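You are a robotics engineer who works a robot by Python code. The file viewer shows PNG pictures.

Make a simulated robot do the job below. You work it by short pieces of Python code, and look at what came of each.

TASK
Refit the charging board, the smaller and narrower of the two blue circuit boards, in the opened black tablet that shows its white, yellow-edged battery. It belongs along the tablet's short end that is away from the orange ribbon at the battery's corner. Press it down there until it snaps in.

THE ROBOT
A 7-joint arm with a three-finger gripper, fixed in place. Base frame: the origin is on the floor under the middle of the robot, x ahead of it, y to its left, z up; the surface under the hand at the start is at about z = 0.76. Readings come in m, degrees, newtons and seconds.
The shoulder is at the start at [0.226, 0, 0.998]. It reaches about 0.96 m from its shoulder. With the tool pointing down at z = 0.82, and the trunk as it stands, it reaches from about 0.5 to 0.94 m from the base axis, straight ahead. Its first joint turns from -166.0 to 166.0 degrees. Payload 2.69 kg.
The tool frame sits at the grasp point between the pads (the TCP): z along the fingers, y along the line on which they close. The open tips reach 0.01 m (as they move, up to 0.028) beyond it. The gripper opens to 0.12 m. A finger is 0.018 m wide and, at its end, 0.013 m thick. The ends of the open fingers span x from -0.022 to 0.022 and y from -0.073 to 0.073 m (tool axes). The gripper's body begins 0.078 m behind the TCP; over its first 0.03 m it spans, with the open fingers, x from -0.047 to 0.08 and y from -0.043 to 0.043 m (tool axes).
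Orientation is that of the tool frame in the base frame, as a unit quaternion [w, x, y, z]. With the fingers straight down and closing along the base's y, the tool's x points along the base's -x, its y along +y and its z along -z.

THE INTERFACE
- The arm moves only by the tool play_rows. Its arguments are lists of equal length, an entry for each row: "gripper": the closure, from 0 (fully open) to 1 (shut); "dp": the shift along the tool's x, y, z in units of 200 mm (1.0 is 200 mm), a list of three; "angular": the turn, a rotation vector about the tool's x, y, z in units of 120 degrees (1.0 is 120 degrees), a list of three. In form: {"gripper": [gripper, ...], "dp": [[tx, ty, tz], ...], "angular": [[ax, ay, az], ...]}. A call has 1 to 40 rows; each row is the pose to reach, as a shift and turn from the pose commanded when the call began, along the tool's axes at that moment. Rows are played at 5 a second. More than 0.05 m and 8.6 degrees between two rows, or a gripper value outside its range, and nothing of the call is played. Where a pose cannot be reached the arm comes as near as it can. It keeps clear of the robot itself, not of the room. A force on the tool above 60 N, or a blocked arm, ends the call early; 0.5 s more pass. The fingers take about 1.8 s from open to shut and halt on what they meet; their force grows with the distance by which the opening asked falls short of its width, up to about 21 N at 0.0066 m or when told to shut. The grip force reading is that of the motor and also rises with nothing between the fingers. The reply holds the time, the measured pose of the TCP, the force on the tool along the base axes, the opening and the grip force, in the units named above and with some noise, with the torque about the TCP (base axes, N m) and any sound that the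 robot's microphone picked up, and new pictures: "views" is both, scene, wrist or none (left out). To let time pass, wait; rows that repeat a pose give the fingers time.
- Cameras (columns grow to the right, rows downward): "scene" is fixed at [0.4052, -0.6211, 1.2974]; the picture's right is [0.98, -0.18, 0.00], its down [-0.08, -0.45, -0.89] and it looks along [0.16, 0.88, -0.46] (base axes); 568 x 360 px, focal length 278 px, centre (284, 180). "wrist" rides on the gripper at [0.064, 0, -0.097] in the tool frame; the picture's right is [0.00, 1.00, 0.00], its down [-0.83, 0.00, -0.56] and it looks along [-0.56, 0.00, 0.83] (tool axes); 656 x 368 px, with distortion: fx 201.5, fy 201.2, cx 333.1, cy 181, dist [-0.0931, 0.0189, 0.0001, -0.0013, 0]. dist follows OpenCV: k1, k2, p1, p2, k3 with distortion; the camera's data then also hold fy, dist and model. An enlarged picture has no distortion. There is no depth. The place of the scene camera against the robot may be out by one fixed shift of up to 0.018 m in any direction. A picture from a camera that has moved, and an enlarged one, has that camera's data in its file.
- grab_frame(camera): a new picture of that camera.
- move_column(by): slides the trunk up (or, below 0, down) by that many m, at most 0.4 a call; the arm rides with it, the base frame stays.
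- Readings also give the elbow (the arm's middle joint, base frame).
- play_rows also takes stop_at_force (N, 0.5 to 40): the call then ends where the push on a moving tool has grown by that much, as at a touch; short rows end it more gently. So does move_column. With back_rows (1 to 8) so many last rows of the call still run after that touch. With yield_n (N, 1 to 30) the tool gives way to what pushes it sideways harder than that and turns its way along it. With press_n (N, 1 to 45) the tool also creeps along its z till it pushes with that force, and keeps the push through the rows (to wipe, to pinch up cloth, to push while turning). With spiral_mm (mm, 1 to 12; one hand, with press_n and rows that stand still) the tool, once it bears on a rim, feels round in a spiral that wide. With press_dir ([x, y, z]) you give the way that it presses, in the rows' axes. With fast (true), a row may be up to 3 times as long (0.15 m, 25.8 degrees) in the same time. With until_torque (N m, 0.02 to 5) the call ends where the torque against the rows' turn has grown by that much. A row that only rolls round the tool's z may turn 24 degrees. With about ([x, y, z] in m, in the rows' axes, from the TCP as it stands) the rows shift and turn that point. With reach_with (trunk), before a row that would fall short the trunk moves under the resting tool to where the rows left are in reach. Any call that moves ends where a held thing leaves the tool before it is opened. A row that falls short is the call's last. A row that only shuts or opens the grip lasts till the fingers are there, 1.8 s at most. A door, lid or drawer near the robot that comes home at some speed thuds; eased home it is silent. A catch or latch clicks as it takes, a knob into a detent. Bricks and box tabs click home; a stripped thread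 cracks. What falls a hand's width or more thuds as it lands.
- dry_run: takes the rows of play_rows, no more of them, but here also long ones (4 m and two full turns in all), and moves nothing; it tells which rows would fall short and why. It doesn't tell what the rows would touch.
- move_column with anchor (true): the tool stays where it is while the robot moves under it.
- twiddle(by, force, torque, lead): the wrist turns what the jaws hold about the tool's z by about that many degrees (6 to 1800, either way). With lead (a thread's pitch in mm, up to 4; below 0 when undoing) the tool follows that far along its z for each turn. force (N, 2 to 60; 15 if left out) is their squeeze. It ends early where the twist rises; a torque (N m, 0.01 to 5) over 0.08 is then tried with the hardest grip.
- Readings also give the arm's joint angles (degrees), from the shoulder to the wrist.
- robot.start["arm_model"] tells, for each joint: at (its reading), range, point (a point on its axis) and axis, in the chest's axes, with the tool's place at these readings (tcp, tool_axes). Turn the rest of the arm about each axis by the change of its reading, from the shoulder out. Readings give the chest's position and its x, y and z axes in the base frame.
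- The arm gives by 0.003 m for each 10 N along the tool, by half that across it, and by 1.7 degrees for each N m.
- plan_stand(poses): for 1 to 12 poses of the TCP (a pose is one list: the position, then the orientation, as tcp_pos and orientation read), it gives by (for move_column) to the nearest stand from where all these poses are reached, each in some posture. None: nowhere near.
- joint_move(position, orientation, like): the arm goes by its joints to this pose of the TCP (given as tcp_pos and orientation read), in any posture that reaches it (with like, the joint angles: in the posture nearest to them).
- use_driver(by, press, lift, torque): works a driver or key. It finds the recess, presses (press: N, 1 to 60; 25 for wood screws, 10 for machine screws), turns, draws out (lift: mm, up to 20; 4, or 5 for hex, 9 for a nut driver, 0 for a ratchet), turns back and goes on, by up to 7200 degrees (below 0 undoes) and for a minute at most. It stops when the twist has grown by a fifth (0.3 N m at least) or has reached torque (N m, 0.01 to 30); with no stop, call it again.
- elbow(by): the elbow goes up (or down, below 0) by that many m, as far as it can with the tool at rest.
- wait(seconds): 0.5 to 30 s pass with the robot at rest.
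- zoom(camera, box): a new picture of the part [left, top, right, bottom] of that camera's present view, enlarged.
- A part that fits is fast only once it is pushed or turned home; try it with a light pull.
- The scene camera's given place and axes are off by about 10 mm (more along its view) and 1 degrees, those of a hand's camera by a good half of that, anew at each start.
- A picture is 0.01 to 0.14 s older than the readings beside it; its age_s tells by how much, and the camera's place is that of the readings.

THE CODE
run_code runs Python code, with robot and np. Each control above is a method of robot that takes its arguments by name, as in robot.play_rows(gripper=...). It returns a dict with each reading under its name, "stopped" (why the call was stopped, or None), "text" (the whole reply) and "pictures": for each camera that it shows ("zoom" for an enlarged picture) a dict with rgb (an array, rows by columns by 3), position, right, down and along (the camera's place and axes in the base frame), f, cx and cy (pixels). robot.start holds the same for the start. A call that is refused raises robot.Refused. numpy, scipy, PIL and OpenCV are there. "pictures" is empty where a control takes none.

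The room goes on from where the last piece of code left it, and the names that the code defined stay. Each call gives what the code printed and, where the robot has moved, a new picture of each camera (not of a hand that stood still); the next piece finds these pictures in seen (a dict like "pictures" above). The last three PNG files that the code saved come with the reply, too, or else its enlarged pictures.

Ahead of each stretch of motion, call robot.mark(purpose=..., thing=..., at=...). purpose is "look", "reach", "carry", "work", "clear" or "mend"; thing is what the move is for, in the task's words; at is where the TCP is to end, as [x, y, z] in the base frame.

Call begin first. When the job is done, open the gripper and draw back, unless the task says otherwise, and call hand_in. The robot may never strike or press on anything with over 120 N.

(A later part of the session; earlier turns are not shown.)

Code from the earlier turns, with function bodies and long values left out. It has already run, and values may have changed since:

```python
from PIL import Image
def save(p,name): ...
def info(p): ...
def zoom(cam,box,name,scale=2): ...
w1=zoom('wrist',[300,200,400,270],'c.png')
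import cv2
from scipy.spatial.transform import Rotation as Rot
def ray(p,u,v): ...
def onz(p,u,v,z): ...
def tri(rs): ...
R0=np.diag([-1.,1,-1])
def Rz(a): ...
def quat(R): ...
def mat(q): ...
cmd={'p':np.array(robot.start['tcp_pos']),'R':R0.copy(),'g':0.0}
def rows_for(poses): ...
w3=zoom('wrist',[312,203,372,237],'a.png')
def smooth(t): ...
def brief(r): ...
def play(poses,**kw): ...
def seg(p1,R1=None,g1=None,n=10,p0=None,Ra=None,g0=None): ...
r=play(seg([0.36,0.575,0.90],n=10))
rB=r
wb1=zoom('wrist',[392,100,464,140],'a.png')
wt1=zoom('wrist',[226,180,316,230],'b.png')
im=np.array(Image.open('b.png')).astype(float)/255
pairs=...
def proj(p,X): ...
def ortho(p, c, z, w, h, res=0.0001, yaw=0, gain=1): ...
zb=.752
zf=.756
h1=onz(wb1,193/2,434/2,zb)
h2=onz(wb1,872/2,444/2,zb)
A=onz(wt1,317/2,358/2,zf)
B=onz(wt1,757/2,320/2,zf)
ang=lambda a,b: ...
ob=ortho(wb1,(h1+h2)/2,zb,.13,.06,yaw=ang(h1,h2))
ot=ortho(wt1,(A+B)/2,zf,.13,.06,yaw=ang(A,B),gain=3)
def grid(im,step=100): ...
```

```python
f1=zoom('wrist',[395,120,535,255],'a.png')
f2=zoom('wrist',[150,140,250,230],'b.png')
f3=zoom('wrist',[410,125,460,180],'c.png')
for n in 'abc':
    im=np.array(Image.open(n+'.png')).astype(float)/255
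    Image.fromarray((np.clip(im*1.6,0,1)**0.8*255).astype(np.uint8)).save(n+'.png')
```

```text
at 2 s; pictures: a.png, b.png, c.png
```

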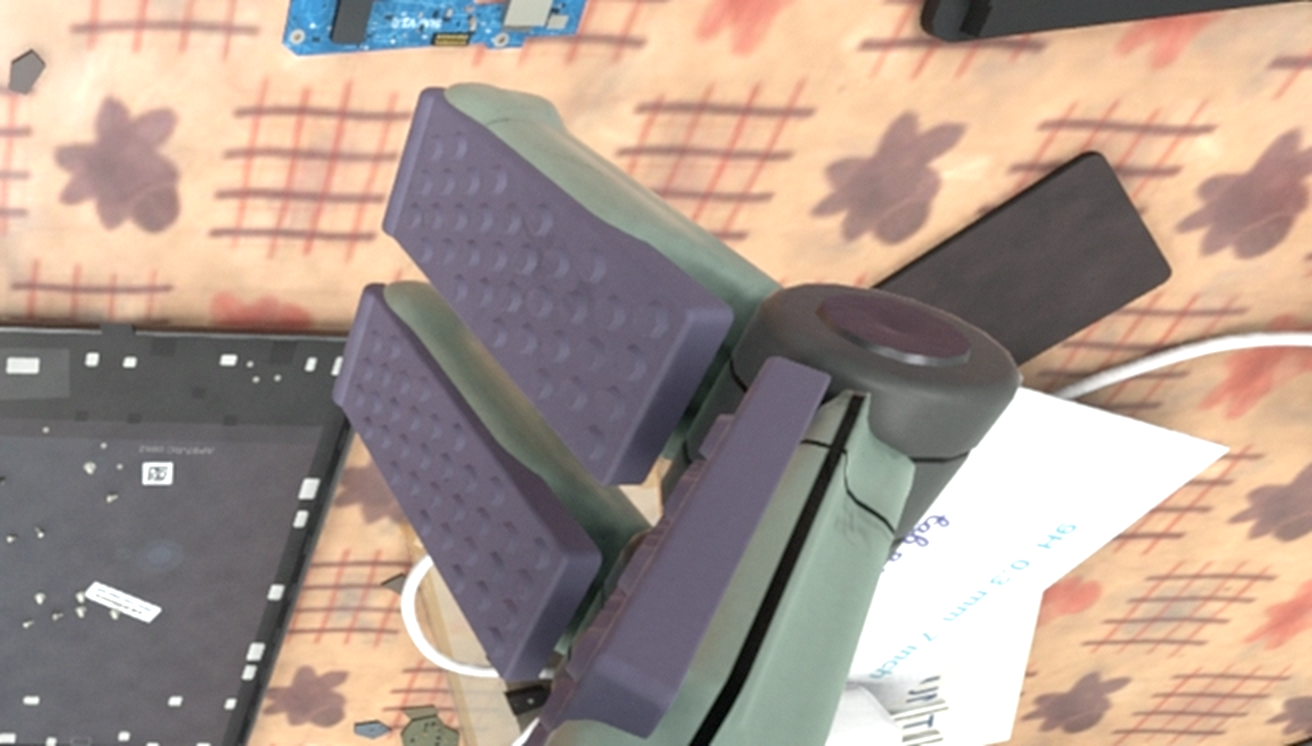

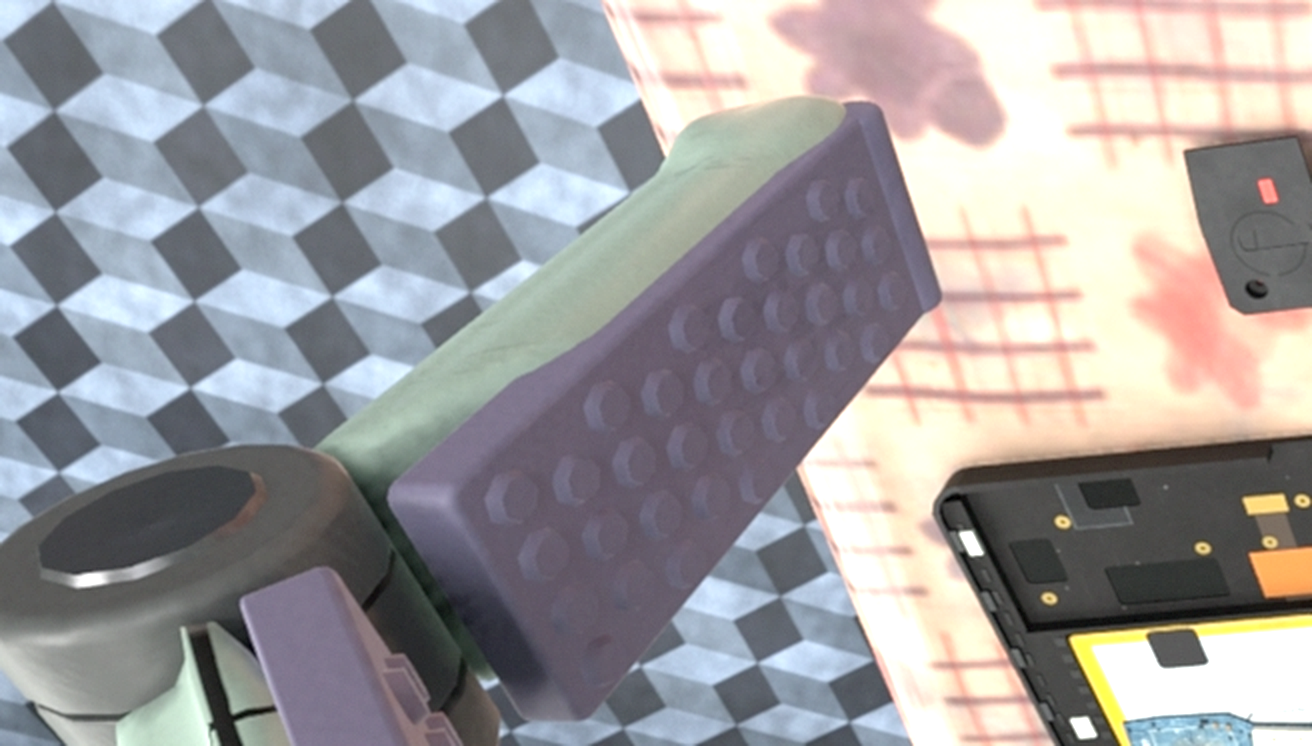

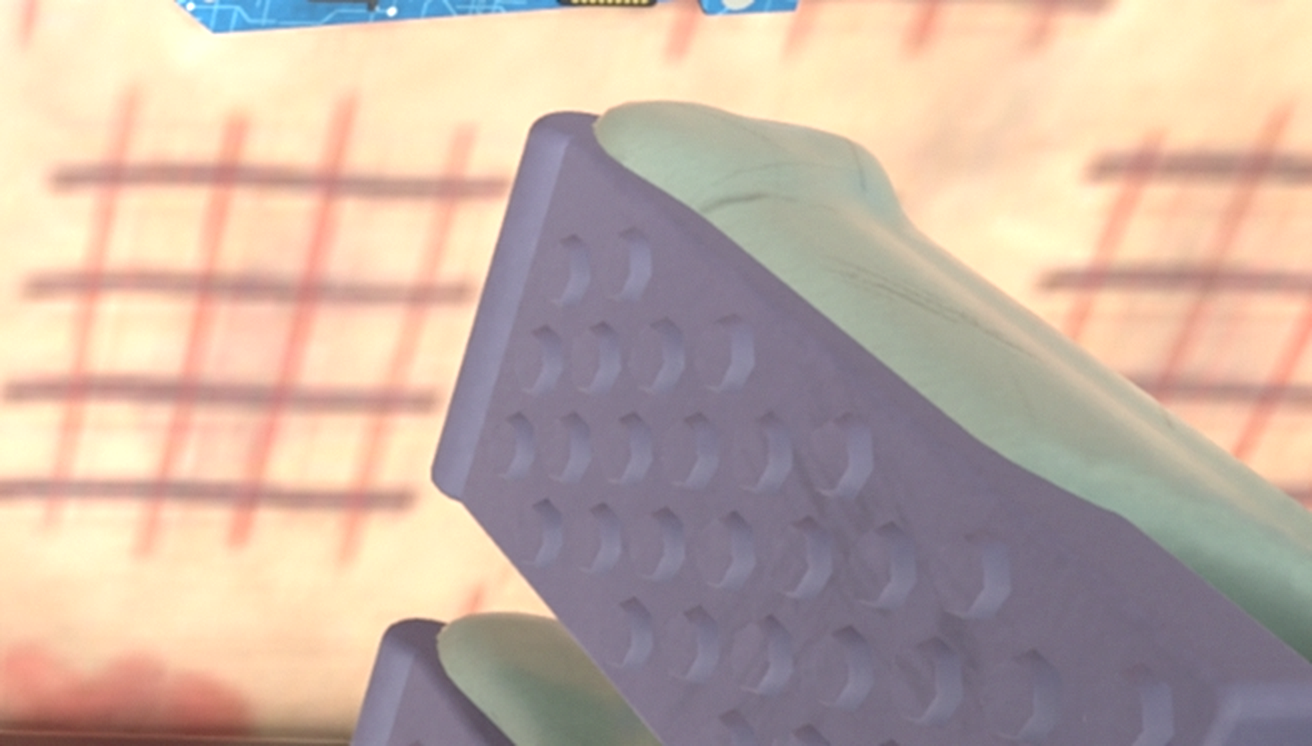

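```python
def tool_ray(p,u,v,r):
    o,d=ray(p,u,v); R=mat(r['orientation']); return R.T@(o-np.array(r['tcp_pos'])),R.T@d
def on_ty(p,u,v,r,y):
    o,d=tool_ray(p,u,v,r); return o+d*(y-o[1])/d[1]
for a in [(422,90),(383,228),(366,286),(333,400),(690,308),(603,482)]:
    print(a,on_ty(f1,a[0]/2,a[1]/2,rB,.06)*1000)
for a in [(878,104),(942,298),(455,487),(582,715)]:
    print(a,on_ty(f2,a[0]/2,a[1]/2,rB,-.06)*1000)
print(tool_ray(f1,0,0,rB)[0], tool_ray(w1,0,0,robot.start)[0])
print(repr(rB['tcp_pos']),repr(rB['orientation']), f1['position'].tolist(), f2['position'].tolist(), rB['pictures'].keys())
```

```text
(422, 90) [19.5855 60.     28.2804]
(383, 228) [-0.1952 60.     28.4013]
(366, 286) [-9.6761 60.     28.6353]
(333, 400) [-30.5621  60.      29.0225]
(690, 308) [ 20.92    60.     -25.9584]
(603, 482) [  1.8641  60.     -25.8501]
(878, 104) [ 18.7481 -60.       1.2866]
(942, 298) [  3.0807 -60.       1.2342]
(455, 487) [ 19.1803 -60.     -40.5037]
(582, 715) [  4.5125 -60.     -40.8262]
[ 0.0645 -0.0015 -0.0957] [ 0.063   0.     -0.0965]
[0.3607, 0.5765, 0.9002] [-0.001, 0.0, 1.0, -0.001] [0.2964, 0.5752, 0.996] [0.2964, 0.5752, 0.996] dict_keys([])
at 2 s; pictures: none, as the robot has not moved
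```

```python
from scipy.optimize import least_squares
for i in range(3):
    g=robot.grab_frame(camera='wrist'); print(g.keys(), g['pictures']['wrist']['position'],g['pictures']['wrist']['along'],g['pictures']['wrist']['right'])
def tiles(boxes): return [robot.zoom(camera='wrist',box=b)['pictures']['zoom'] for b in boxes]
tB=tiles([[x,y,x+160,y+100] for x in (170,300,430) for y in (0,90,185)])
Rc0=np.array([[0,1,0],[-.8318,0,-.5551],[-.5551,0,.8318]]).T  # columns right, down, along in tool
tc0=np.array([.064,0,-.097])
def nrm(p,u,v): return np.array([(u-p['cx'])/p['f'],(v-p['cy'])/p['f']])
tipobs=[(nrm(f1,422/2,88/2),[.022,.06,.01]),(nrm(f1,382/2,231/2),[.004,.06,.01]),(nrm(f1,366/2,284/2),[-.004,.06,.01]),(nrm(f1,332/2,402/2),[-.022,.06,.01]),(nrm(f2,877/2,101/2),[.009,-.06,.01]),(nrm(f2,943/2,302/2),[-.009,-.06,.01])]
def camres(x):
    Rc=Rot.from_rotvec(x[3:6]).as_matrix()@Rc0; t=tc0+x[:3]; out=[]
    for n,X in tipobs:
        c=Rc.T@(np.array(X)-t); out+=list((c[:2]/c[2]-n)/.002)
    return np.r_[out,x[:3]/.005,x[3:6]/np.radians(.5)]
s=least_squares(camres,np.zeros(6)); print(s.x[:3]*1000,np.degrees(s.x[3:]),s.fun)
```

```text
dict_keys(['stopped', 'text', 'taken', 'pictures']) [0.2964 0.5752 0.996 ] [ 0.5545  0.0012 -0.8322] [-0.0045  1.     -0.0017]
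dict_keys(['stopped', 'text', 'taken', 'pictures']) [0.2964 0.5752 0.996 ] [ 0.5545  0.0012 -0.8322] [-0.0045  1.     -0.0017]
dict_keys(['stopped', 'text', 'taken', 'pictures']) [0.2964 0.5752 0.996 ] [ 0.5545  0.0012 -0.8322] [-0.0045  1.     -0.0017]
[-3.2158  5.7919 -2.2962] [ 0.0505 -0.0082 -0.6066] [ 0.1331 -0.3811 -0.2433 -0.3264 -0.2722  1.3544  0.5584 -0.8757  0.2594
  0.7107 -0.3676 -0.4995 -0.6432  1.1584 -0.4592  0.101  -0.0164 -1.2133]
at 2 s; pictures: 037_zoom.png, 038_zoom.png, 039_zoom.png
```

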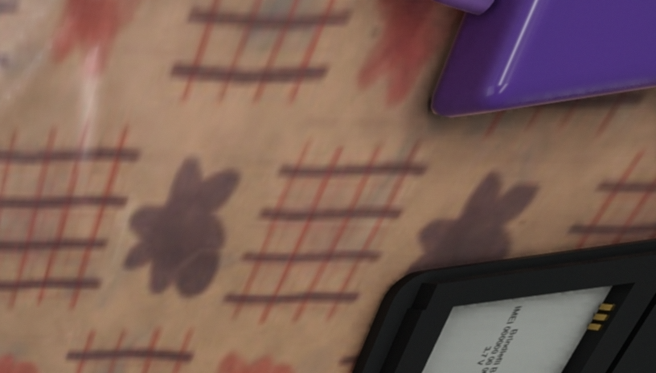

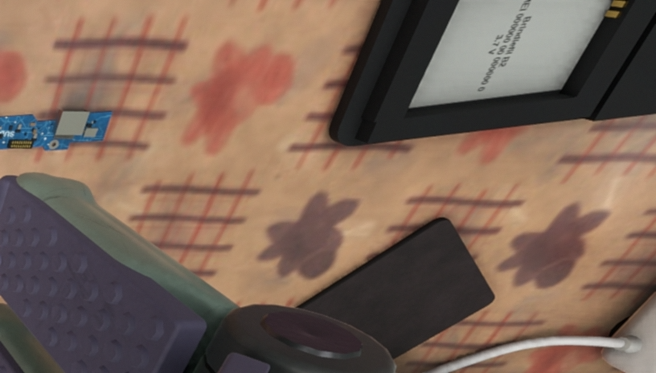

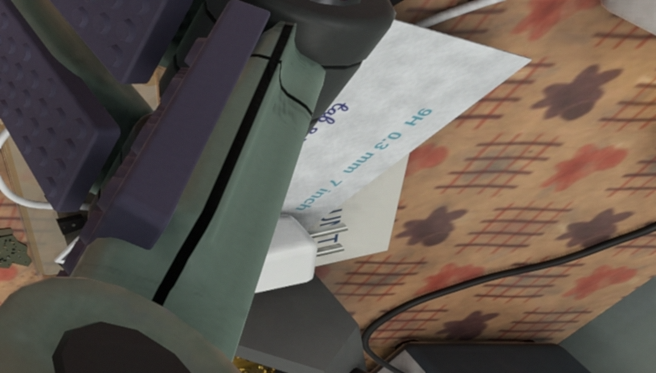

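```python
def Rcam(p):
    M=np.array([p['right'],p['down'],p['along']]).T; U,_,Vt=np.linalg.svd(M); return U@Vt
Rg=R0.T@Rcam(robot.start['pictures']['wrist']); tg=np.array([.0635,.0002,-.0965])
U,_,Vt=np.linalg.svd(Rc0); Rc0=U@Vt
cal=s.x.copy()
def toolpose(p):
    R=Rcam(p)@Rg.T; return p['position']-R@tg,R
def fix(p,x=None):
    x=cal if x is None else x
    t,R=toolpose(p); Rc=R@Rot.from_rotvec(x[3:6]).as_matrix()@Rc0
    q=dict(p); q.update(position=t+R@(tc0+x[:3]),right=Rc[:,0],down=Rc[:,1],along=Rc[:,2]); return q
print(toolpose(wb1))
for nm,a,b in pairs: print(nm,tri([ray(fix(w3),a[0]/2,a[1]/2),ray(fix(wt1),b[0]/2,b[1]/2)]))
h1=onz(fix(wb1),193/2,434/2,.756);h2=onz(fix(wb1),872/2,444/2,.756)
ab=ang(h1,h2); gp=(h1+h2)/2+Rz(ab)@np.array([-.00365,.0065,0]); print(h1,h2,ab,gp)
pre=np.array([gp[0],gp[1],.825])
robot.mark(purpose='reach',thing='charging board',at=pre.tolist())
r=play(seg(pre,Rz(-90+ab+2.8)@R0,.75,n=17)); print(r['text'])
```

```text
(array([0.3598, 0.5747, 0.8994]), array([[-1.    ,  0.0002, -0.0009],
       [ 0.0002,  1.    , -0.0025],
       [ 0.0009, -0.0025, -1.    ]]))
A (array([0.5034, 0.4464, 0.7598]), [np.float64(0.0006590803255531108), np.float64(0.0006590803255531602)])
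B (array([0.498 , 0.4953, 0.759 ]), [np.float64(0.0006617716632571104), np.float64(0.0006617716632571554)])
C (array([0.4874, 0.5305, 0.7577]), [np.float64(0.0005658001934491526), np.float64(0.0005658001934489396)])
D (array([0.5241, 0.4389, 0.76  ]), [np.float64(0.0007705785909211464), np.float64(0.0007705785909211972)])
E (array([0.5105, 0.4732, 0.7592]), [np.float64(0.0007372319278107777), np.float64(0.0007372319278108237)])
F (array([0.5091, 0.4871, 0.7588]), [np.float64(0.0007163880301833714), np.float64(0.0007163880301835515)])
batt (array([0.5326, 0.4421, 0.7624]), [np.float64(0.000693268994992781), np.float64(0.000693268994992906)])
batt2 (array([0.5221, 0.5373, 0.7605]), [np.float64(0.0007253546300820433), np.float64(0.0007253546300820017)])
notchL top (array([0.4847, 0.4912, 0.762 ]), [np.float64(0.0006245918228786802), np.float64(0.0006245918228786334)])
[0.3727 0.6668 0.756 ] [0.3729 0.7162 0.756 ] -0.1905035155946512 [0.3692 0.698  0.756 ]
time_s: 6.3
tcp_pos: [0.3701, 0.6985, 0.8252]
orientation: [-0.001, 0.689, 0.725, -0.002]
ft_force: [0.1, 0.9, -0.2]
ft_torque: [0.01, -0.03, 0.01]
finger_gap: 0.0308
grasp_force: 0.1
joint angles: [-64.6, 96.6, -95.8, 27.6, -81.6, 93.3, -0.8]
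elbow: [0.3497, 0.3379, 1.0377]
joints allow a turn about the tool's z of: [170.0, -170.0]
trunk travel left (down, up): [-0.575, 0.038]
chest position: [0.1259, -0.0003, 0.9979]
chest axes: [[1.0, 0.0, 0.0], [0.0, 1.0, 0.0], [0.0, 0.0, 1.0]]
at 6 s; pictures: scene, wrist
```

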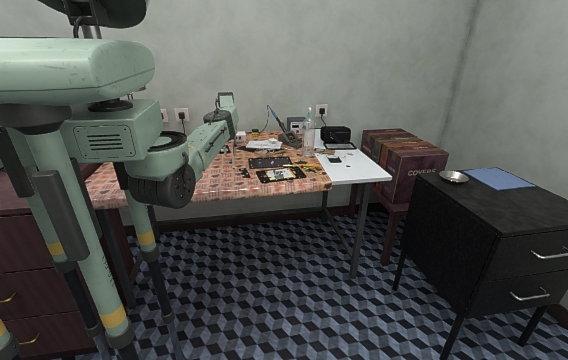

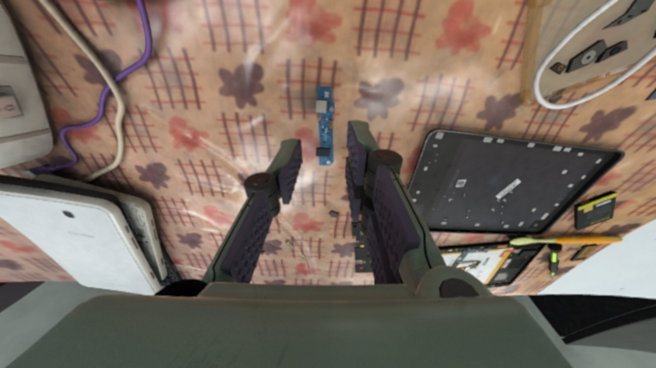

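```python
rC=r
wb2=zoom('wrist',[255,80,405,170],'a.png')
f4=zoom('wrist',[265,112,385,180],'b.png')
im=np.array(Image.open('b.png')).astype(float)/255
Image.fromarray((np.clip(im*1.6,0,1)**0.8*255).astype(np.uint8)).save('b.png')
s6=zoom('scene',[200,130,270,175],'c.png')
tC=tiles([[x,y,x+160,y+100] for x in (120,250,380,490) for y in (0,90,185)])
print(toolpose(wb2),cmd)
```

```text
(array([0.3685, 0.7001, 0.8246]), array([[-0.0502,  0.9987, -0.0039],
       [ 0.9987,  0.0502, -0.0019],
       [-0.0017, -0.004 , -1.    ]])) {'p': array([0.3692, 0.698 , 0.825 ]), 'R': array([[-0.0455,  0.999 ,  0.    ],
       [ 0.999 ,  0.0455,  0.    ],
       [ 0.    ,  0.    , -1.    ]]), 'g': 0.75}
at 6 s; pictures: a.png, b.png, c.png
```

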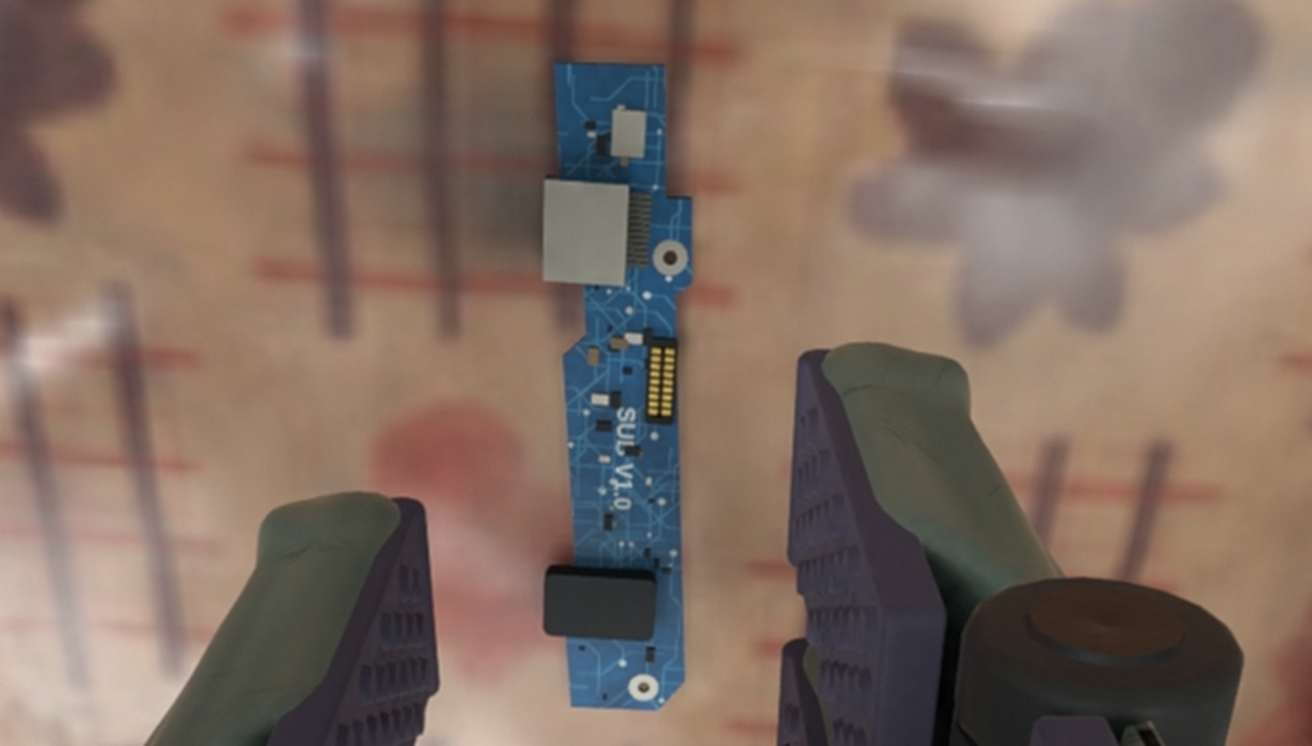

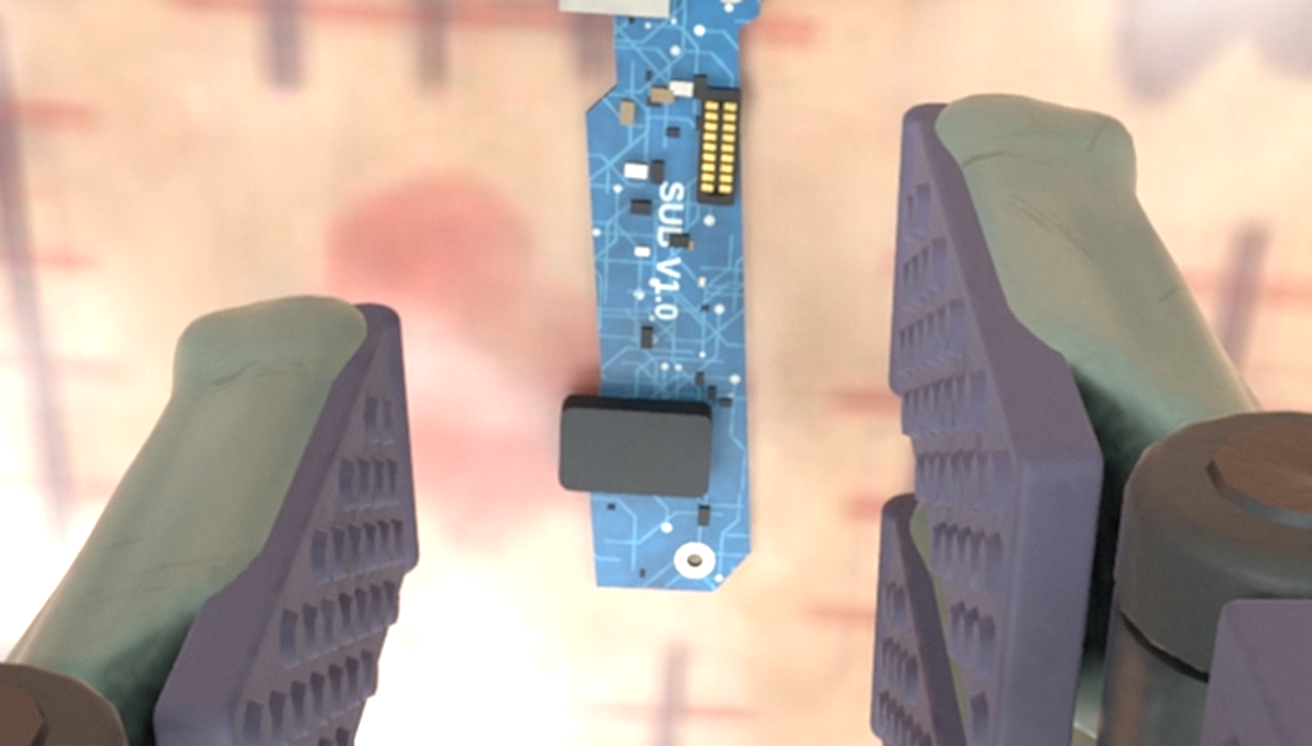

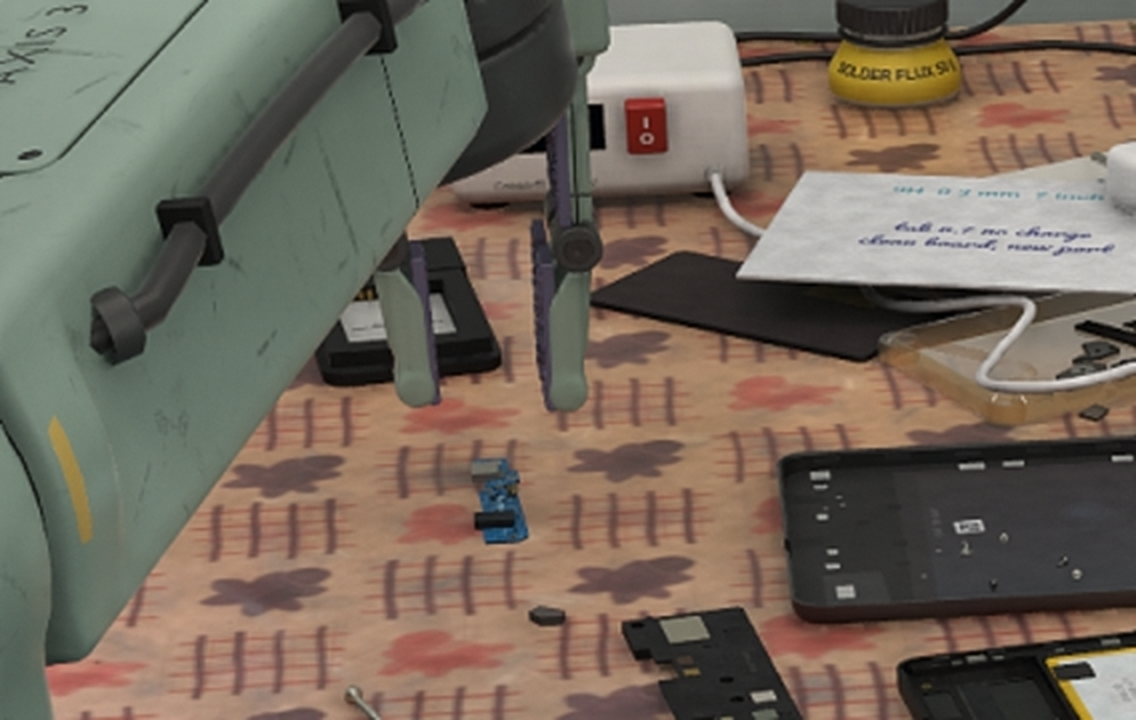

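```python
def meanpose(r,p):
    t,R=toolpose(p); Rr=mat(r['orientation'])
    return (t+np.array(r['tcp_pos']))/2, Rot.from_matrix([R,Rr]).mean().as_matrix()
views=[meanpose(robot.start,w3),meanpose(rB,wb1),meanpose(rC,wb2)]
obs=[]
def add(name,vi,p,u,v): obs.append((name,vi,nrm(p,u/2,v/2)))
for nm,a,b in pairs[:6]: add(nm,0,w3,*a); add(nm,1,wt1,*b)
for nm,a,b in [('h1',(193,434),(644,687)),('h2',(872,444),(670,258)),('c1',(171,312),(571,706)),('c2',(1167,277),(555,64)),('c3',(1123,424),(665,65)),('c4',(944,469),(692,198)),('c5',(768,293),(563,355)),('c6',(193,498),(660,710))]:
    add(nm,1,wb1,*a); add(nm,2,wb2,*b)
tip2=[(nrm(f4,904/2,105/2),[.022,.0154]),(nrm(f4,889/2,392/2),[.004,.0154]),(nrm(f4,882/2,495/2),[-.004,.0154]),(nrm(f4,870/2,736/2),[-.022,.0154]),(nrm(f4,399/2,305/2),[.009,-.0154]),(nrm(f4,420/2,568/2),[-.009,-.0154])]
def bundle(views,obs,extra=None):
    names=sorted({o[0] for o in obs}); nv=len(views)
    def cams(x):
        out=[]
        for i,(t,R) in enumerate(views):
            d=x[9+6*i:15+6*i]; R2=Rot.from_rotvec(d[3:]).as_matrix()@R; t2=t+d[:3]
            out.append((t2+R2@(tc0+x[:3]),R2@Rot.from_rotvec(x[3:6]).as_matrix()@Rc0,t2,R2))
        return out
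    x0=np.r_[cal,.027,0,0,np.zeros(6*nv)]; C=cams(x0); P0=[]
    for n in names:
        rs=[(C[v][0],C[v][1]@np.r_[q,1]/np.linalg.norm(np.r_[q,1])) for m,v,q in obs if m==n]; P0.append(tri(rs)[0])
    def res(x):
        C=cams(x); P=dict(zip(names,x[9+6*nv:].reshape(-1,3))); out=[]
        for n,v,q in obs:
            c=C[v][1].T@(P[n]-C[v][0]); out+=list((c[:2]/c[2]-q)/.0007)
        Rc=Rot.from_rotvec(x[3:6]).as_matrix()@Rc0; t=tc0+x[:3]
        for k,(n,X) in enumerate(tipobs+[(n,X+[x[6]]) for n,X in tip2]):
            X=np.array(X)+[x[7]*(1 if k%2==0 else -1),x[8]*np.sign(X[1]),0]
            c=Rc.T@(X-t); out+=list((c[:2]/c[2]-n)/.0015)
        out+=list(x[:3]/.005)+list(x[3:6]/np.radians(.6))+[(x[6]-.0272)/.001,x[7]/.0005,x[8]/.0005]
        for i in range(nv): out+=list(x[9+6*i:12+6*i]/.0007)+list(x[12+6*i:15+6*i]/np.radians(.12))
        for grp in (list('ABCDEF'),['h1','h2','c1','c2','c3','c4','c5','c6']):
            zz=np.array([P[n][2] for n in grp]); out+=list((zz-zz.mean())/.0001)
        out.append((np.linalg.norm(P['A']-P['B'])-np.linalg.norm(P['h1']-P['h2']))/.0002)
        return np.array(out)
    s=least_squares(res,np.r_[x0,np.ravel(P0)],x_scale=.001)
    return s,dict(zip(names,s.x[9+6*nv:].reshape(-1,3))),cams(s.x)
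sb,P,C=bundle(views,obs)
print(sb.cost,sb.x[:3]*1000,np.degrees(sb.x[3:6]),sb.x[6:9]*1000); print(sb.x[9:27].reshape(3,6)*1000)
for n in P: print(n,P[n],C[2][3].T@(P[n]-C[2][2])*1000)
print(ang(P['h1'],P['h2']),ang(P['A'],P['B']),ang(P['c1'],P['c5']),ang(P['c1'],P['c2']),ang(P['c6'],P['c4']),np.linalg.norm(P['A']-P['B']))
print(C[2][2],C[2][3]); print(np.round(sb.fun,1))
```

```text
142.21374656403333 [-3.3441  4.207  -2.4278] [-0.4959  0.0721 -0.8603] [28.1019  0.2027 -0.0405]
[[ 0.3509 -0.2221  0.3429 -0.0852 -1.6923 -1.0991]
 [-0.0569  0.4341 -0.0099  2.549   1.245  -4.0458]
 [-0.294  -0.212  -0.333   0.5913  1.0895  4.143 ]]
A [0.5031 0.4496 0.7596] [-256.3962  120.5454   64.6022]
B [0.4974 0.4984 0.7596] [-207.3116  117.5822   64.5675]
C [0.486  0.5335 0.7596] [-171.6548  108.1438   64.5929]
D [0.5238 0.4421 0.7596] [-265.04    140.8743   64.4997]
E [0.5099 0.4764 0.7596] [-230.0194  128.8756   64.533 ]
F [0.5083 0.4903 0.7596] [-216.0175  127.9868   64.5273]
c1 [0.3642 0.6665 0.7581] [-32.2451  -6.1983  66.5449]
c2 [0.3608 0.7359 0.7583] [37.307  -5.8702 66.2694]
c3 [0.3711 0.7366 0.7583] [37.3671  4.5047 66.2144]
c4 [0.3745 0.7248 0.7583] [25.4346  7.2788 66.2495]
c5 [0.3623 0.7083 0.7582] [ 9.663  -5.8732 66.3948]
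c6 [0.3756 0.6684 0.7588] [-30.9166   5.2481  65.7811]
h1 [0.3728 0.6697 0.7581] [-29.4596   2.5115  66.4506]
h2 [0.3728 0.7189 0.7583] [19.6711  5.1775 66.2668]
0.027227807398479978 6.58875070913699 2.6888395445648943 2.8628407123914412 1.0728571648497152 0.04917396662604264
[0.369  0.6991 0.8246] [[-0.0547  0.9985 -0.0051]
 [ 0.9985  0.0547 -0.0011]
 [-0.0009 -0.0052 -1.    ]]
[-0.1 -0.3 -0.1  0.3 -0.1  0.1  0.2 -0.1  0.1  0.4 -0.1 -0.2 -0.1 -0.2
  0.1  0.1 -0.1  0.1  0.  -0.1  0.1  0.2 -0.  -0.1  2.5  2.2 -1.4  2.
  0.5  0.3 -0.1  0.4  2.9  2.8 -2.   2.6 -0.4  0.4 -0.3 -0.2 -0.3  0.2
 -0.2 -0.2  0.6  0.4 -0.1  0.3  1.5  1.3 -0.6  1.1 -7.4 -7.5  5.  -6.2
  0.6 -1.3 -0.8  0.4 -0.4  0.6  0.  -0.9  0.1 -0.  -0.4  0.7  0.4 -0.4
 -0.   0.   0.3  1.3 -0.1 -0.7  0.3  0.5  0.  -0.2 -0.7  0.8 -0.5 -0.8
  0.1 -1.4  0.9  0.4 -0.1  0.5 -0.3  0.5 -0.  -0.8 -0.5 -0.1  0.6 -0.
  1.2  0.6 -1.9 -0.4 -0.3 -0.5  0.3  0.5  2.  -0.   0.  -0.   0.   0.
 -0.  -1.6 -0.3 -2.1  0.1  0.1 -0.3 -0.9  5.  -0.1]
at 6 s; pictures: none, as the robot has not moved
```

```python
obs=[o for o in obs if o[0]!='c6']
add('c6',1,wb1,193,498); add('c6',2,f4,750,553)
sb,P,C=bundle(views,obs)
print(sb.cost,sb.x[:3]*1000,np.degrees(sb.x[3:6]),sb.x[6:9]*1000); print(sb.x[9:27].reshape(3,6)*1000)
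for n in P: print(n,P[n],C[2][3].T@(P[n]-C[2][2])*1000)
print(ang(P['h1'],P['h2']),ang(P['A'],P['B']),ang(P['c1'],P['c5']),ang(P['c1'],P['c2']),ang(P['c6'],P['c4']),np.linalg.norm(P['A']-P['B']))
print(C[2][2],C[2][3]); print(np.round(sb.fun,1))
print(mat(rC['orientation']))
```

```text
7.921536344862718 [-2.7962  4.9295 -2.1048] [-0.2313 -0.2158 -0.7618] [27.9167  0.2116 -0.0425]
[[ 0.0426 -0.0223  0.2844  0.048  -0.8982 -0.2676]
 [-0.1066  0.2264 -0.3089  0.4968  0.7737 -0.1624]
 [ 0.064  -0.204   0.0246 -0.0619  0.1096  0.4397]]
A [0.5049 0.4483 0.7598] [-257.2565  122.893    65.0341]
B [0.4989 0.4975 0.7598] [-207.8459  119.3862   64.9635]
C [0.4873 0.5327 0.7598] [-172.1176  109.5315   64.9603]
D [0.5259 0.4408 0.7598] [-265.8799  143.4771   64.9516]
E [0.5117 0.4753 0.7598] [-230.6582  131.0092   64.9548]
F [0.5099 0.4893 0.7598] [-216.5816  129.9679   64.9403]
c1 [0.3645 0.6653 0.7564] [-33.433   -6.2874  68.5668]
c2 [0.3612 0.7353 0.7565] [36.7135 -6.0464 68.434 ]
c3 [0.3716 0.7359 0.7565] [36.793   4.4194 68.375 ]
c4 [0.375  0.7241 0.7565] [24.7523  7.2196 68.3864]
c5 [0.3626 0.7075 0.7564] [ 8.8057 -6.0348 68.5004]
c6 [0.3779 0.6695 0.7565] [-29.8984   7.2596  68.4571]
h1 [0.3731 0.6685 0.7565] [-30.5956   2.4849  68.4835]
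h2 [0.3732 0.7181 0.7565] [18.9256  5.1018 68.3934]
-0.10333013650454584 6.9813295548633425 2.5790237749719624 2.7247404576684433 2.96370587748759 0.04953490872427541
[0.3694 0.6991 0.8249] [[-0.051   0.9987 -0.0042]
 [ 0.9987  0.051  -0.0018]
 [-0.0016 -0.0042 -1.    ]]
[-0.4 -0.2 -0.1  0.2  0.1 -0.   0.2 -0.1  0.6 -0.  -0.3  0.1 -0.4  0.1
  0.3 -0.1 -0.1  0.2  0.  -0.1  0.2  0.2 -0.1 -0.1 -0.1 -0.1  0.1 -0.3
 -0.3 -0.3  0.1 -0.1  0.5  0.2 -0.1  0.4  0.1  0.1 -0.   0.1 -0.3  0.2
 -0.2 -0.2 -0.1 -0.  -0.  -0.1  0.7 -0.1  0.2  0.5 -0.4  0.1 -0.1 -0.4
  0.8 -1.2 -0.7  0.7 -0.3  0.8 -0.  -0.8  0.2 -0.1 -0.1  0.3  0.1 -0.5
 -0.1  0.1  0.2  1.2 -0.  -0.7 -0.1  0.4 -0.1 -0.3 -0.6  1.  -0.4 -0.4
 -0.4 -1.3  0.7  0.4 -0.1  0.1 -0.   0.4  0.  -0.4 -0.1 -0.2  0.3 -0.4
  0.2  0.4 -0.1  0.1 -0.3  0.  -0.   0.1  0.2 -0.   0.1 -0.1  0.1  0.
 -0.   0.1  0.2 -0.3 -0.1  0.1  0.  -0.3  0.2 -0.3]
[[-0.0509  0.9987 -0.0042]
 [ 0.9987  0.0509 -0.0015]
 [-0.0013 -0.0043 -1.    ]]
at 6 s; pictures: none, as the robot has not moved
```

```python
cal=sb.x[:6].copy()
Bp={n:P[n].copy() for n in P}
x,y=cmd['p'][0]+.0004,cmd['p'][1]+.0002
robot.mark(purpose='reach',thing='charging board',at=[x,y,.783])
poses=seg([x,y,.7865],g1=.81,n=9)
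poses+=[(np.array([x,y,z]),cmd['R'],.81) for z in np.arange(.7859,.7795,-.0006)]
r=play(poses,stop_at_force=2.0); print(r['text'])
rD=r
wb3=zoom('wrist',[255,85,405,215],'a.png')
s7=zoom('scene',[210,145,260,177],'c.png')
```

```text
time_s: 8.9
tcp_pos: [0.3698, 0.6979, 0.7876]
orientation: [0.0, 0.692, 0.722, -0.001]
ft_force: [0.2, 0.2, 0.1]
ft_torque: [0.01, 0.0, -0.04]
finger_gap: 0.0235
grasp_force: 0.0
joint angles: [-63.4, 93.9, -96.5, 29.9, -82.4, 90.3, 0.7]
elbow: [0.3525, 0.338, 1.0192]
joints allow a turn about the tool's z of: [170.0, -170.0]
trunk travel left (down, up): [-0.575, 0.038]
chest position: [0.1259, -0.0003, 0.9979]
chest axes: [[1.0, 0.0, 0.0], [0.0, 1.0, 0.0], [0.0, 0.0, 1.0]]
stopped in row 10: the force on the tool changed by as much as was asked; the commanded pose now lies on the row's line, as far along as the tool got
at 9 s; pictures: scene, wrist, a.png, c.png
```

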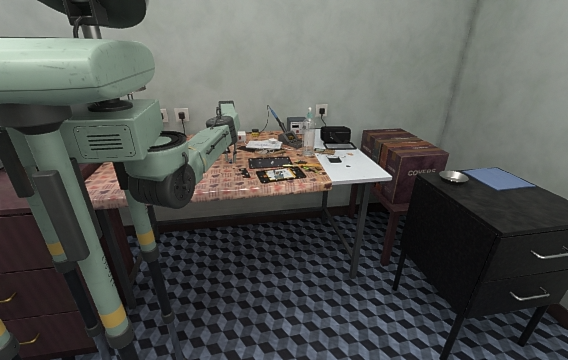

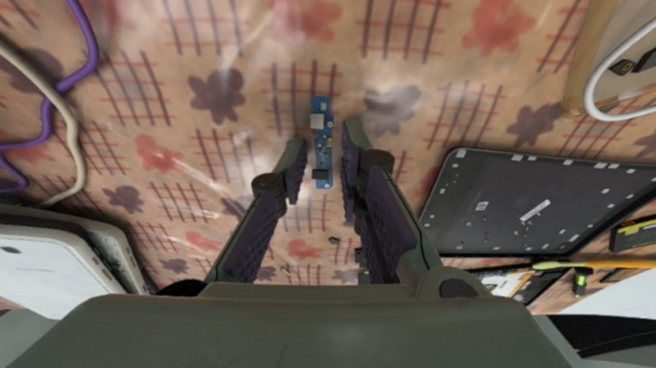

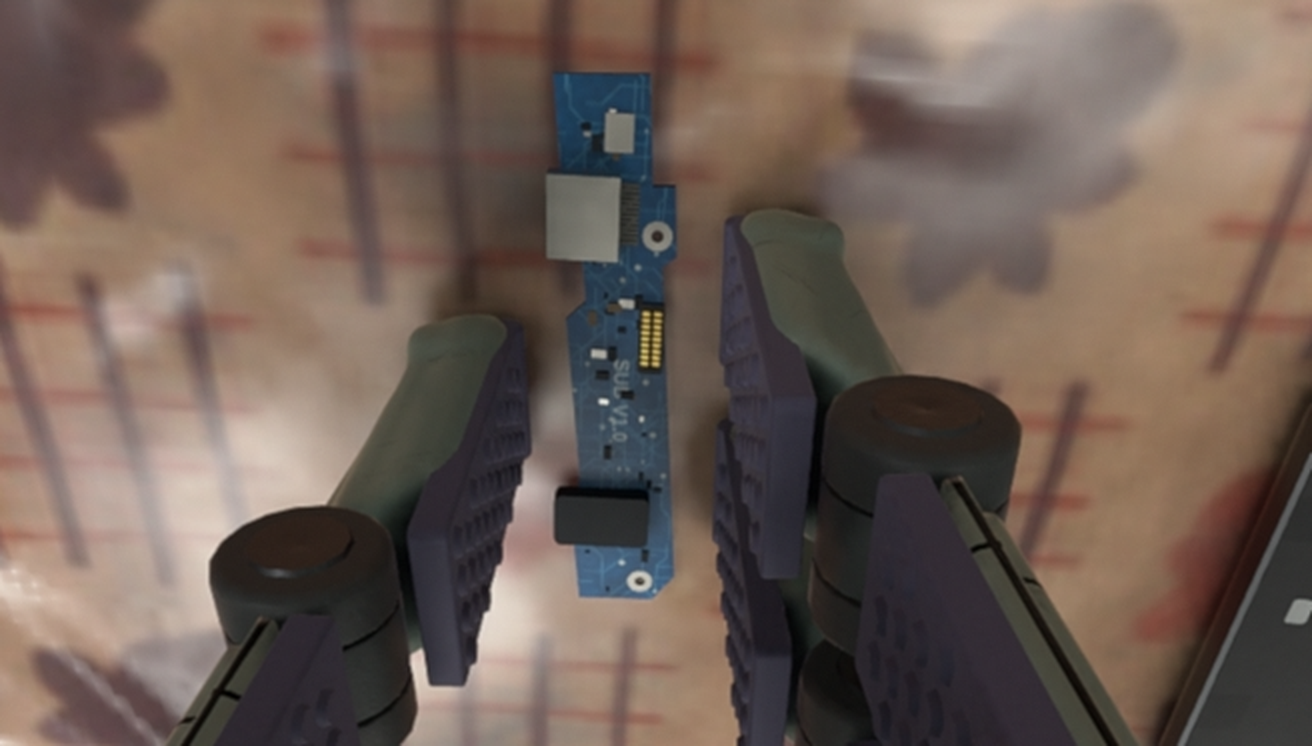

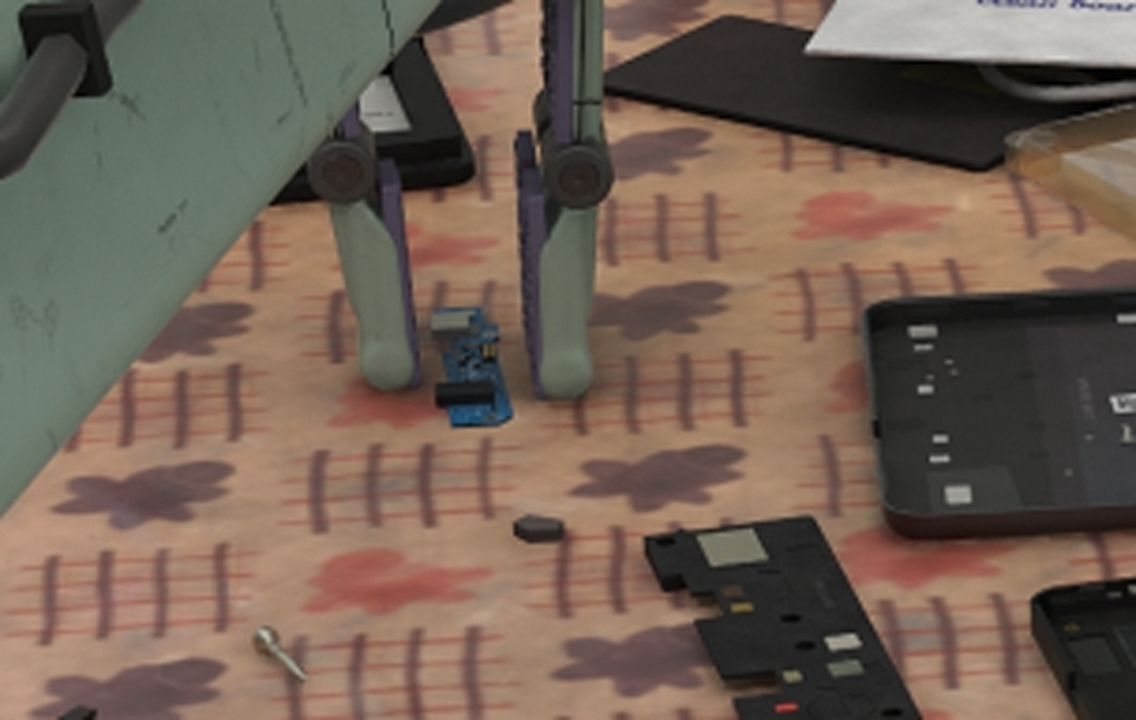

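```python
views.append(meanpose(rD,wb3))
for nm,b in [('h1',(640,581)),('h2',(657,236)),('c1',(580,596)),('c2',(555,72)),('c3',(650,73)),('c4',(676,185)),('c5',(567,317)),('c6',(674,578))]: add(nm,3,wb3,*b)
sb,P,C=bundle(views,obs)
print(sb.cost,sb.x[:3]*1000,np.degrees(sb.x[3:6]),sb.x[6:9]*1000); print(sb.x[9:33].reshape(4,6)*1000)
for n in P: print(n,P[n],C[3][3].T@(P[n]-C[3][2])*1000)
print(toolpose(wb3))
def tray(p,u,v,x=None):
    x=cal if x is None else x
    d=Rot.from_rotvec(x[3:6]).as_matrix()@Rc0@np.r_[nrm(p,u/2,v/2),1]; return tc0+x[:3],d/np.linalg.norm(d)
def tz(p,u,v,z,x=None):
    o,d=tray(p,u,v,x); return o+d*(z-o[2])/d[2]
for a in [(522,323),(531,456),(726,217),(720,361),(717,421)]: print(a,tz(wb3,*a,.028)*1000)
zz=zoom('wrist',[275,112,375,172],'a.png')
s8=zoom('scene',[220,153,242,167],'c.png')
```

```text
11.452913642438464 [-2.7364  4.8345 -2.0402] [-0.2652 -0.2546 -0.7742] [27.884   0.2112 -0.0552]
[[ 0.0824  0.0203  0.2748  0.1819 -0.9576 -0.1649]
 [ 0.0018  0.2526 -0.1465  0.7227  0.6839 -0.2942]
 [-0.0059 -0.6223  0.5169 -0.6591 -0.0148  0.1593]
 [-0.0783  0.3494 -0.6452  0.6469  0.327   0.166 ]]
A [0.5048 0.4487 0.7603] [-255.4332  124.4856   27.487 ]
B [0.4988 0.4977 0.7603] [-206.1829  120.5623   27.4251]
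C [0.4872 0.5329 0.7603] [-170.5834  110.3928   27.4069]
D [0.5258 0.4411 0.7604] [-263.8755  145.1372   27.452 ]
E [0.5116 0.4756 0.7603] [-228.8308  132.3695   27.4355]
F [0.5098 0.4896 0.7603] [-214.7878  131.205    27.4222]
c1 [0.3645 0.6651 0.7575] [-33.3409  -6.636   30.2718]
c2 [0.3612 0.735  0.7575] [36.5878 -7.0208 30.1557]
c3 [0.3715 0.7355 0.7576] [36.6879  3.2994 30.0953]
c4 [0.375  0.7237 0.7576] [24.7633  6.2436 30.1246]
c5 [0.3626 0.7072 0.7575] [ 8.74   -6.796  30.2057]
c6 [0.3778 0.6692 0.7576] [-29.8041   6.7756  30.1469]
h1 [0.3731 0.6683 0.7576] [-30.4909   2.0072  30.1846]
h2 [0.3731 0.7178 0.7576] [18.9035  4.149  30.1136]
(array([0.37  , 0.6989, 0.7892]), array([[-0.0407,  0.9992, -0.0017],
       [ 0.9992,  0.0407, -0.0026],
       [-0.0026, -0.0018, -1.    ]]))
(522, 323) [  8.8367 -12.0005  28.    ]
(531, 456) [ -9.3272 -11.9651  28.    ]
(726, 217) [21.8756 11.9657 28.    ]
(720, 361) [ 4.1873 11.931  28.    ]
(717, 421) [-4.019  11.8515 28.    ]
at 9 s; pictures: a.png, c.png
```

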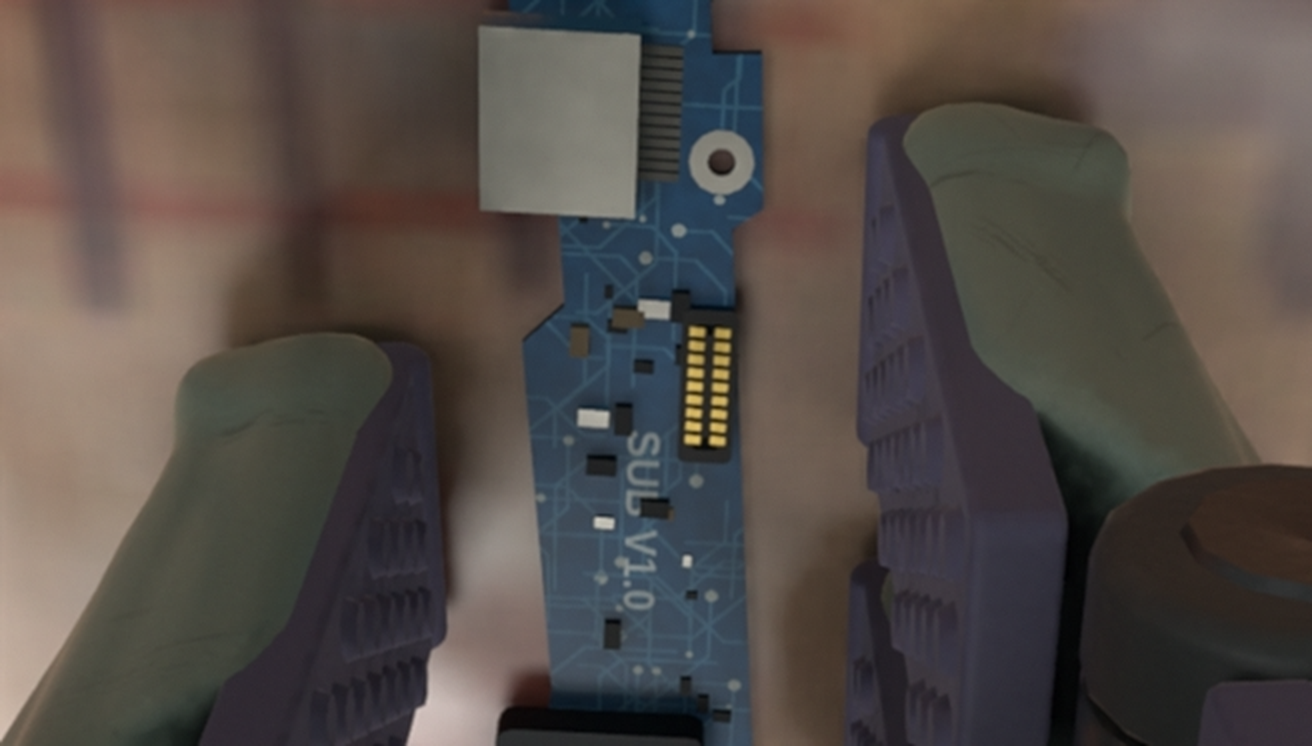

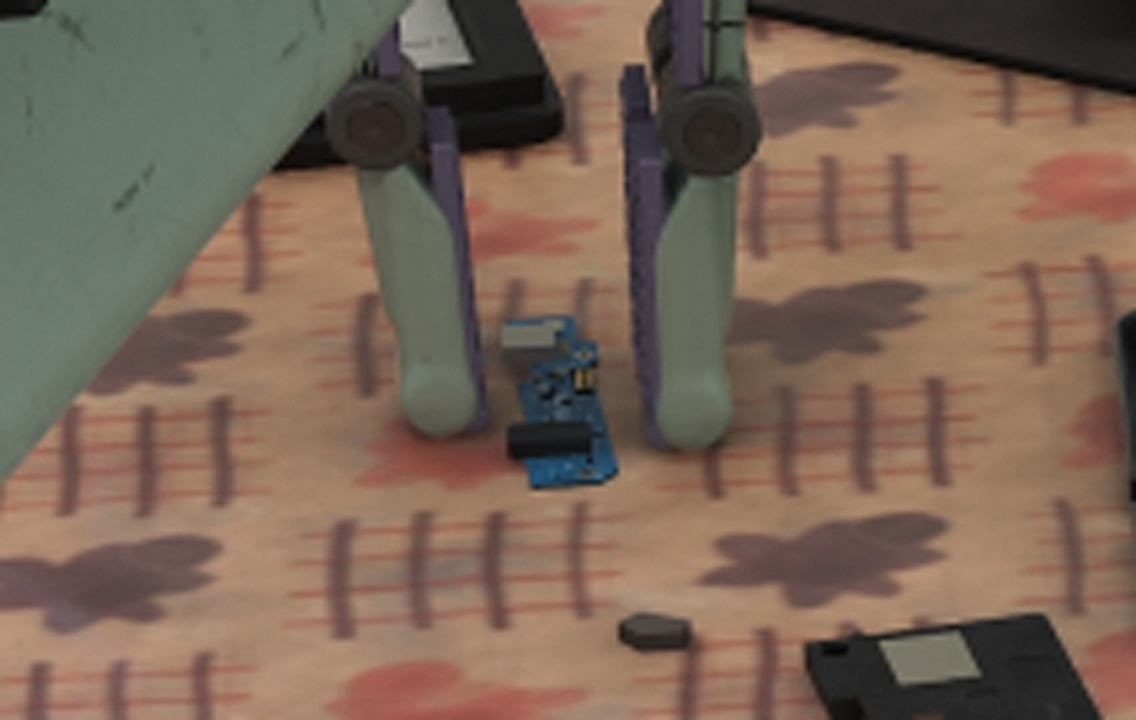

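```python
robot.mark(purpose='reach',thing='charging board',at=[.3698,.698,.7865])
gs=[.81]*5+[.84,.87,.90,.92,.92,.92]
r=play([(cmd['p'],cmd['R'],g) for g in gs],press_n=3.0); print(r['text'])
rE=r
wb4=zoom('wrist',[255,85,405,215],'a.png')
s9=zoom('scene',[220,153,242,167],'c.png')
```

```text
time_s: 12.3
tcp_pos: [0.3699, 0.6975, 0.7878]
orientation: [0.0, 0.69, 0.724, 0.003]
ft_force: [-0.4, 0.2, 0.8]
mean force: [-0.05, -0.23, 2.79]
ft_torque: [-0.01, -0.02, 0.03]
finger_gap: 0.0144
grasp_force: 2.0
joint angles: [-62.7, 94.0, -96.5, 31.5, -82.5, 89.8, 1.2]
elbow: [0.3621, 0.3349, 1.0177]
joints allow a turn about the tool's z of: [170.0, -170.0]
trunk travel left (down, up): [-0.575, 0.038]
chest position: [0.1258, -0.0004, 0.9979]
chest axes: [[1.0, 0.0, 0.0002], [0.0, 1.0, 0.0002], [-0.0002, -0.0002, 1.0]]
stopped in row 10: the held thing left the tool; the commanded pose is now the measured one
at 12 s; pictures: scene, wrist, a.png, c.png
```

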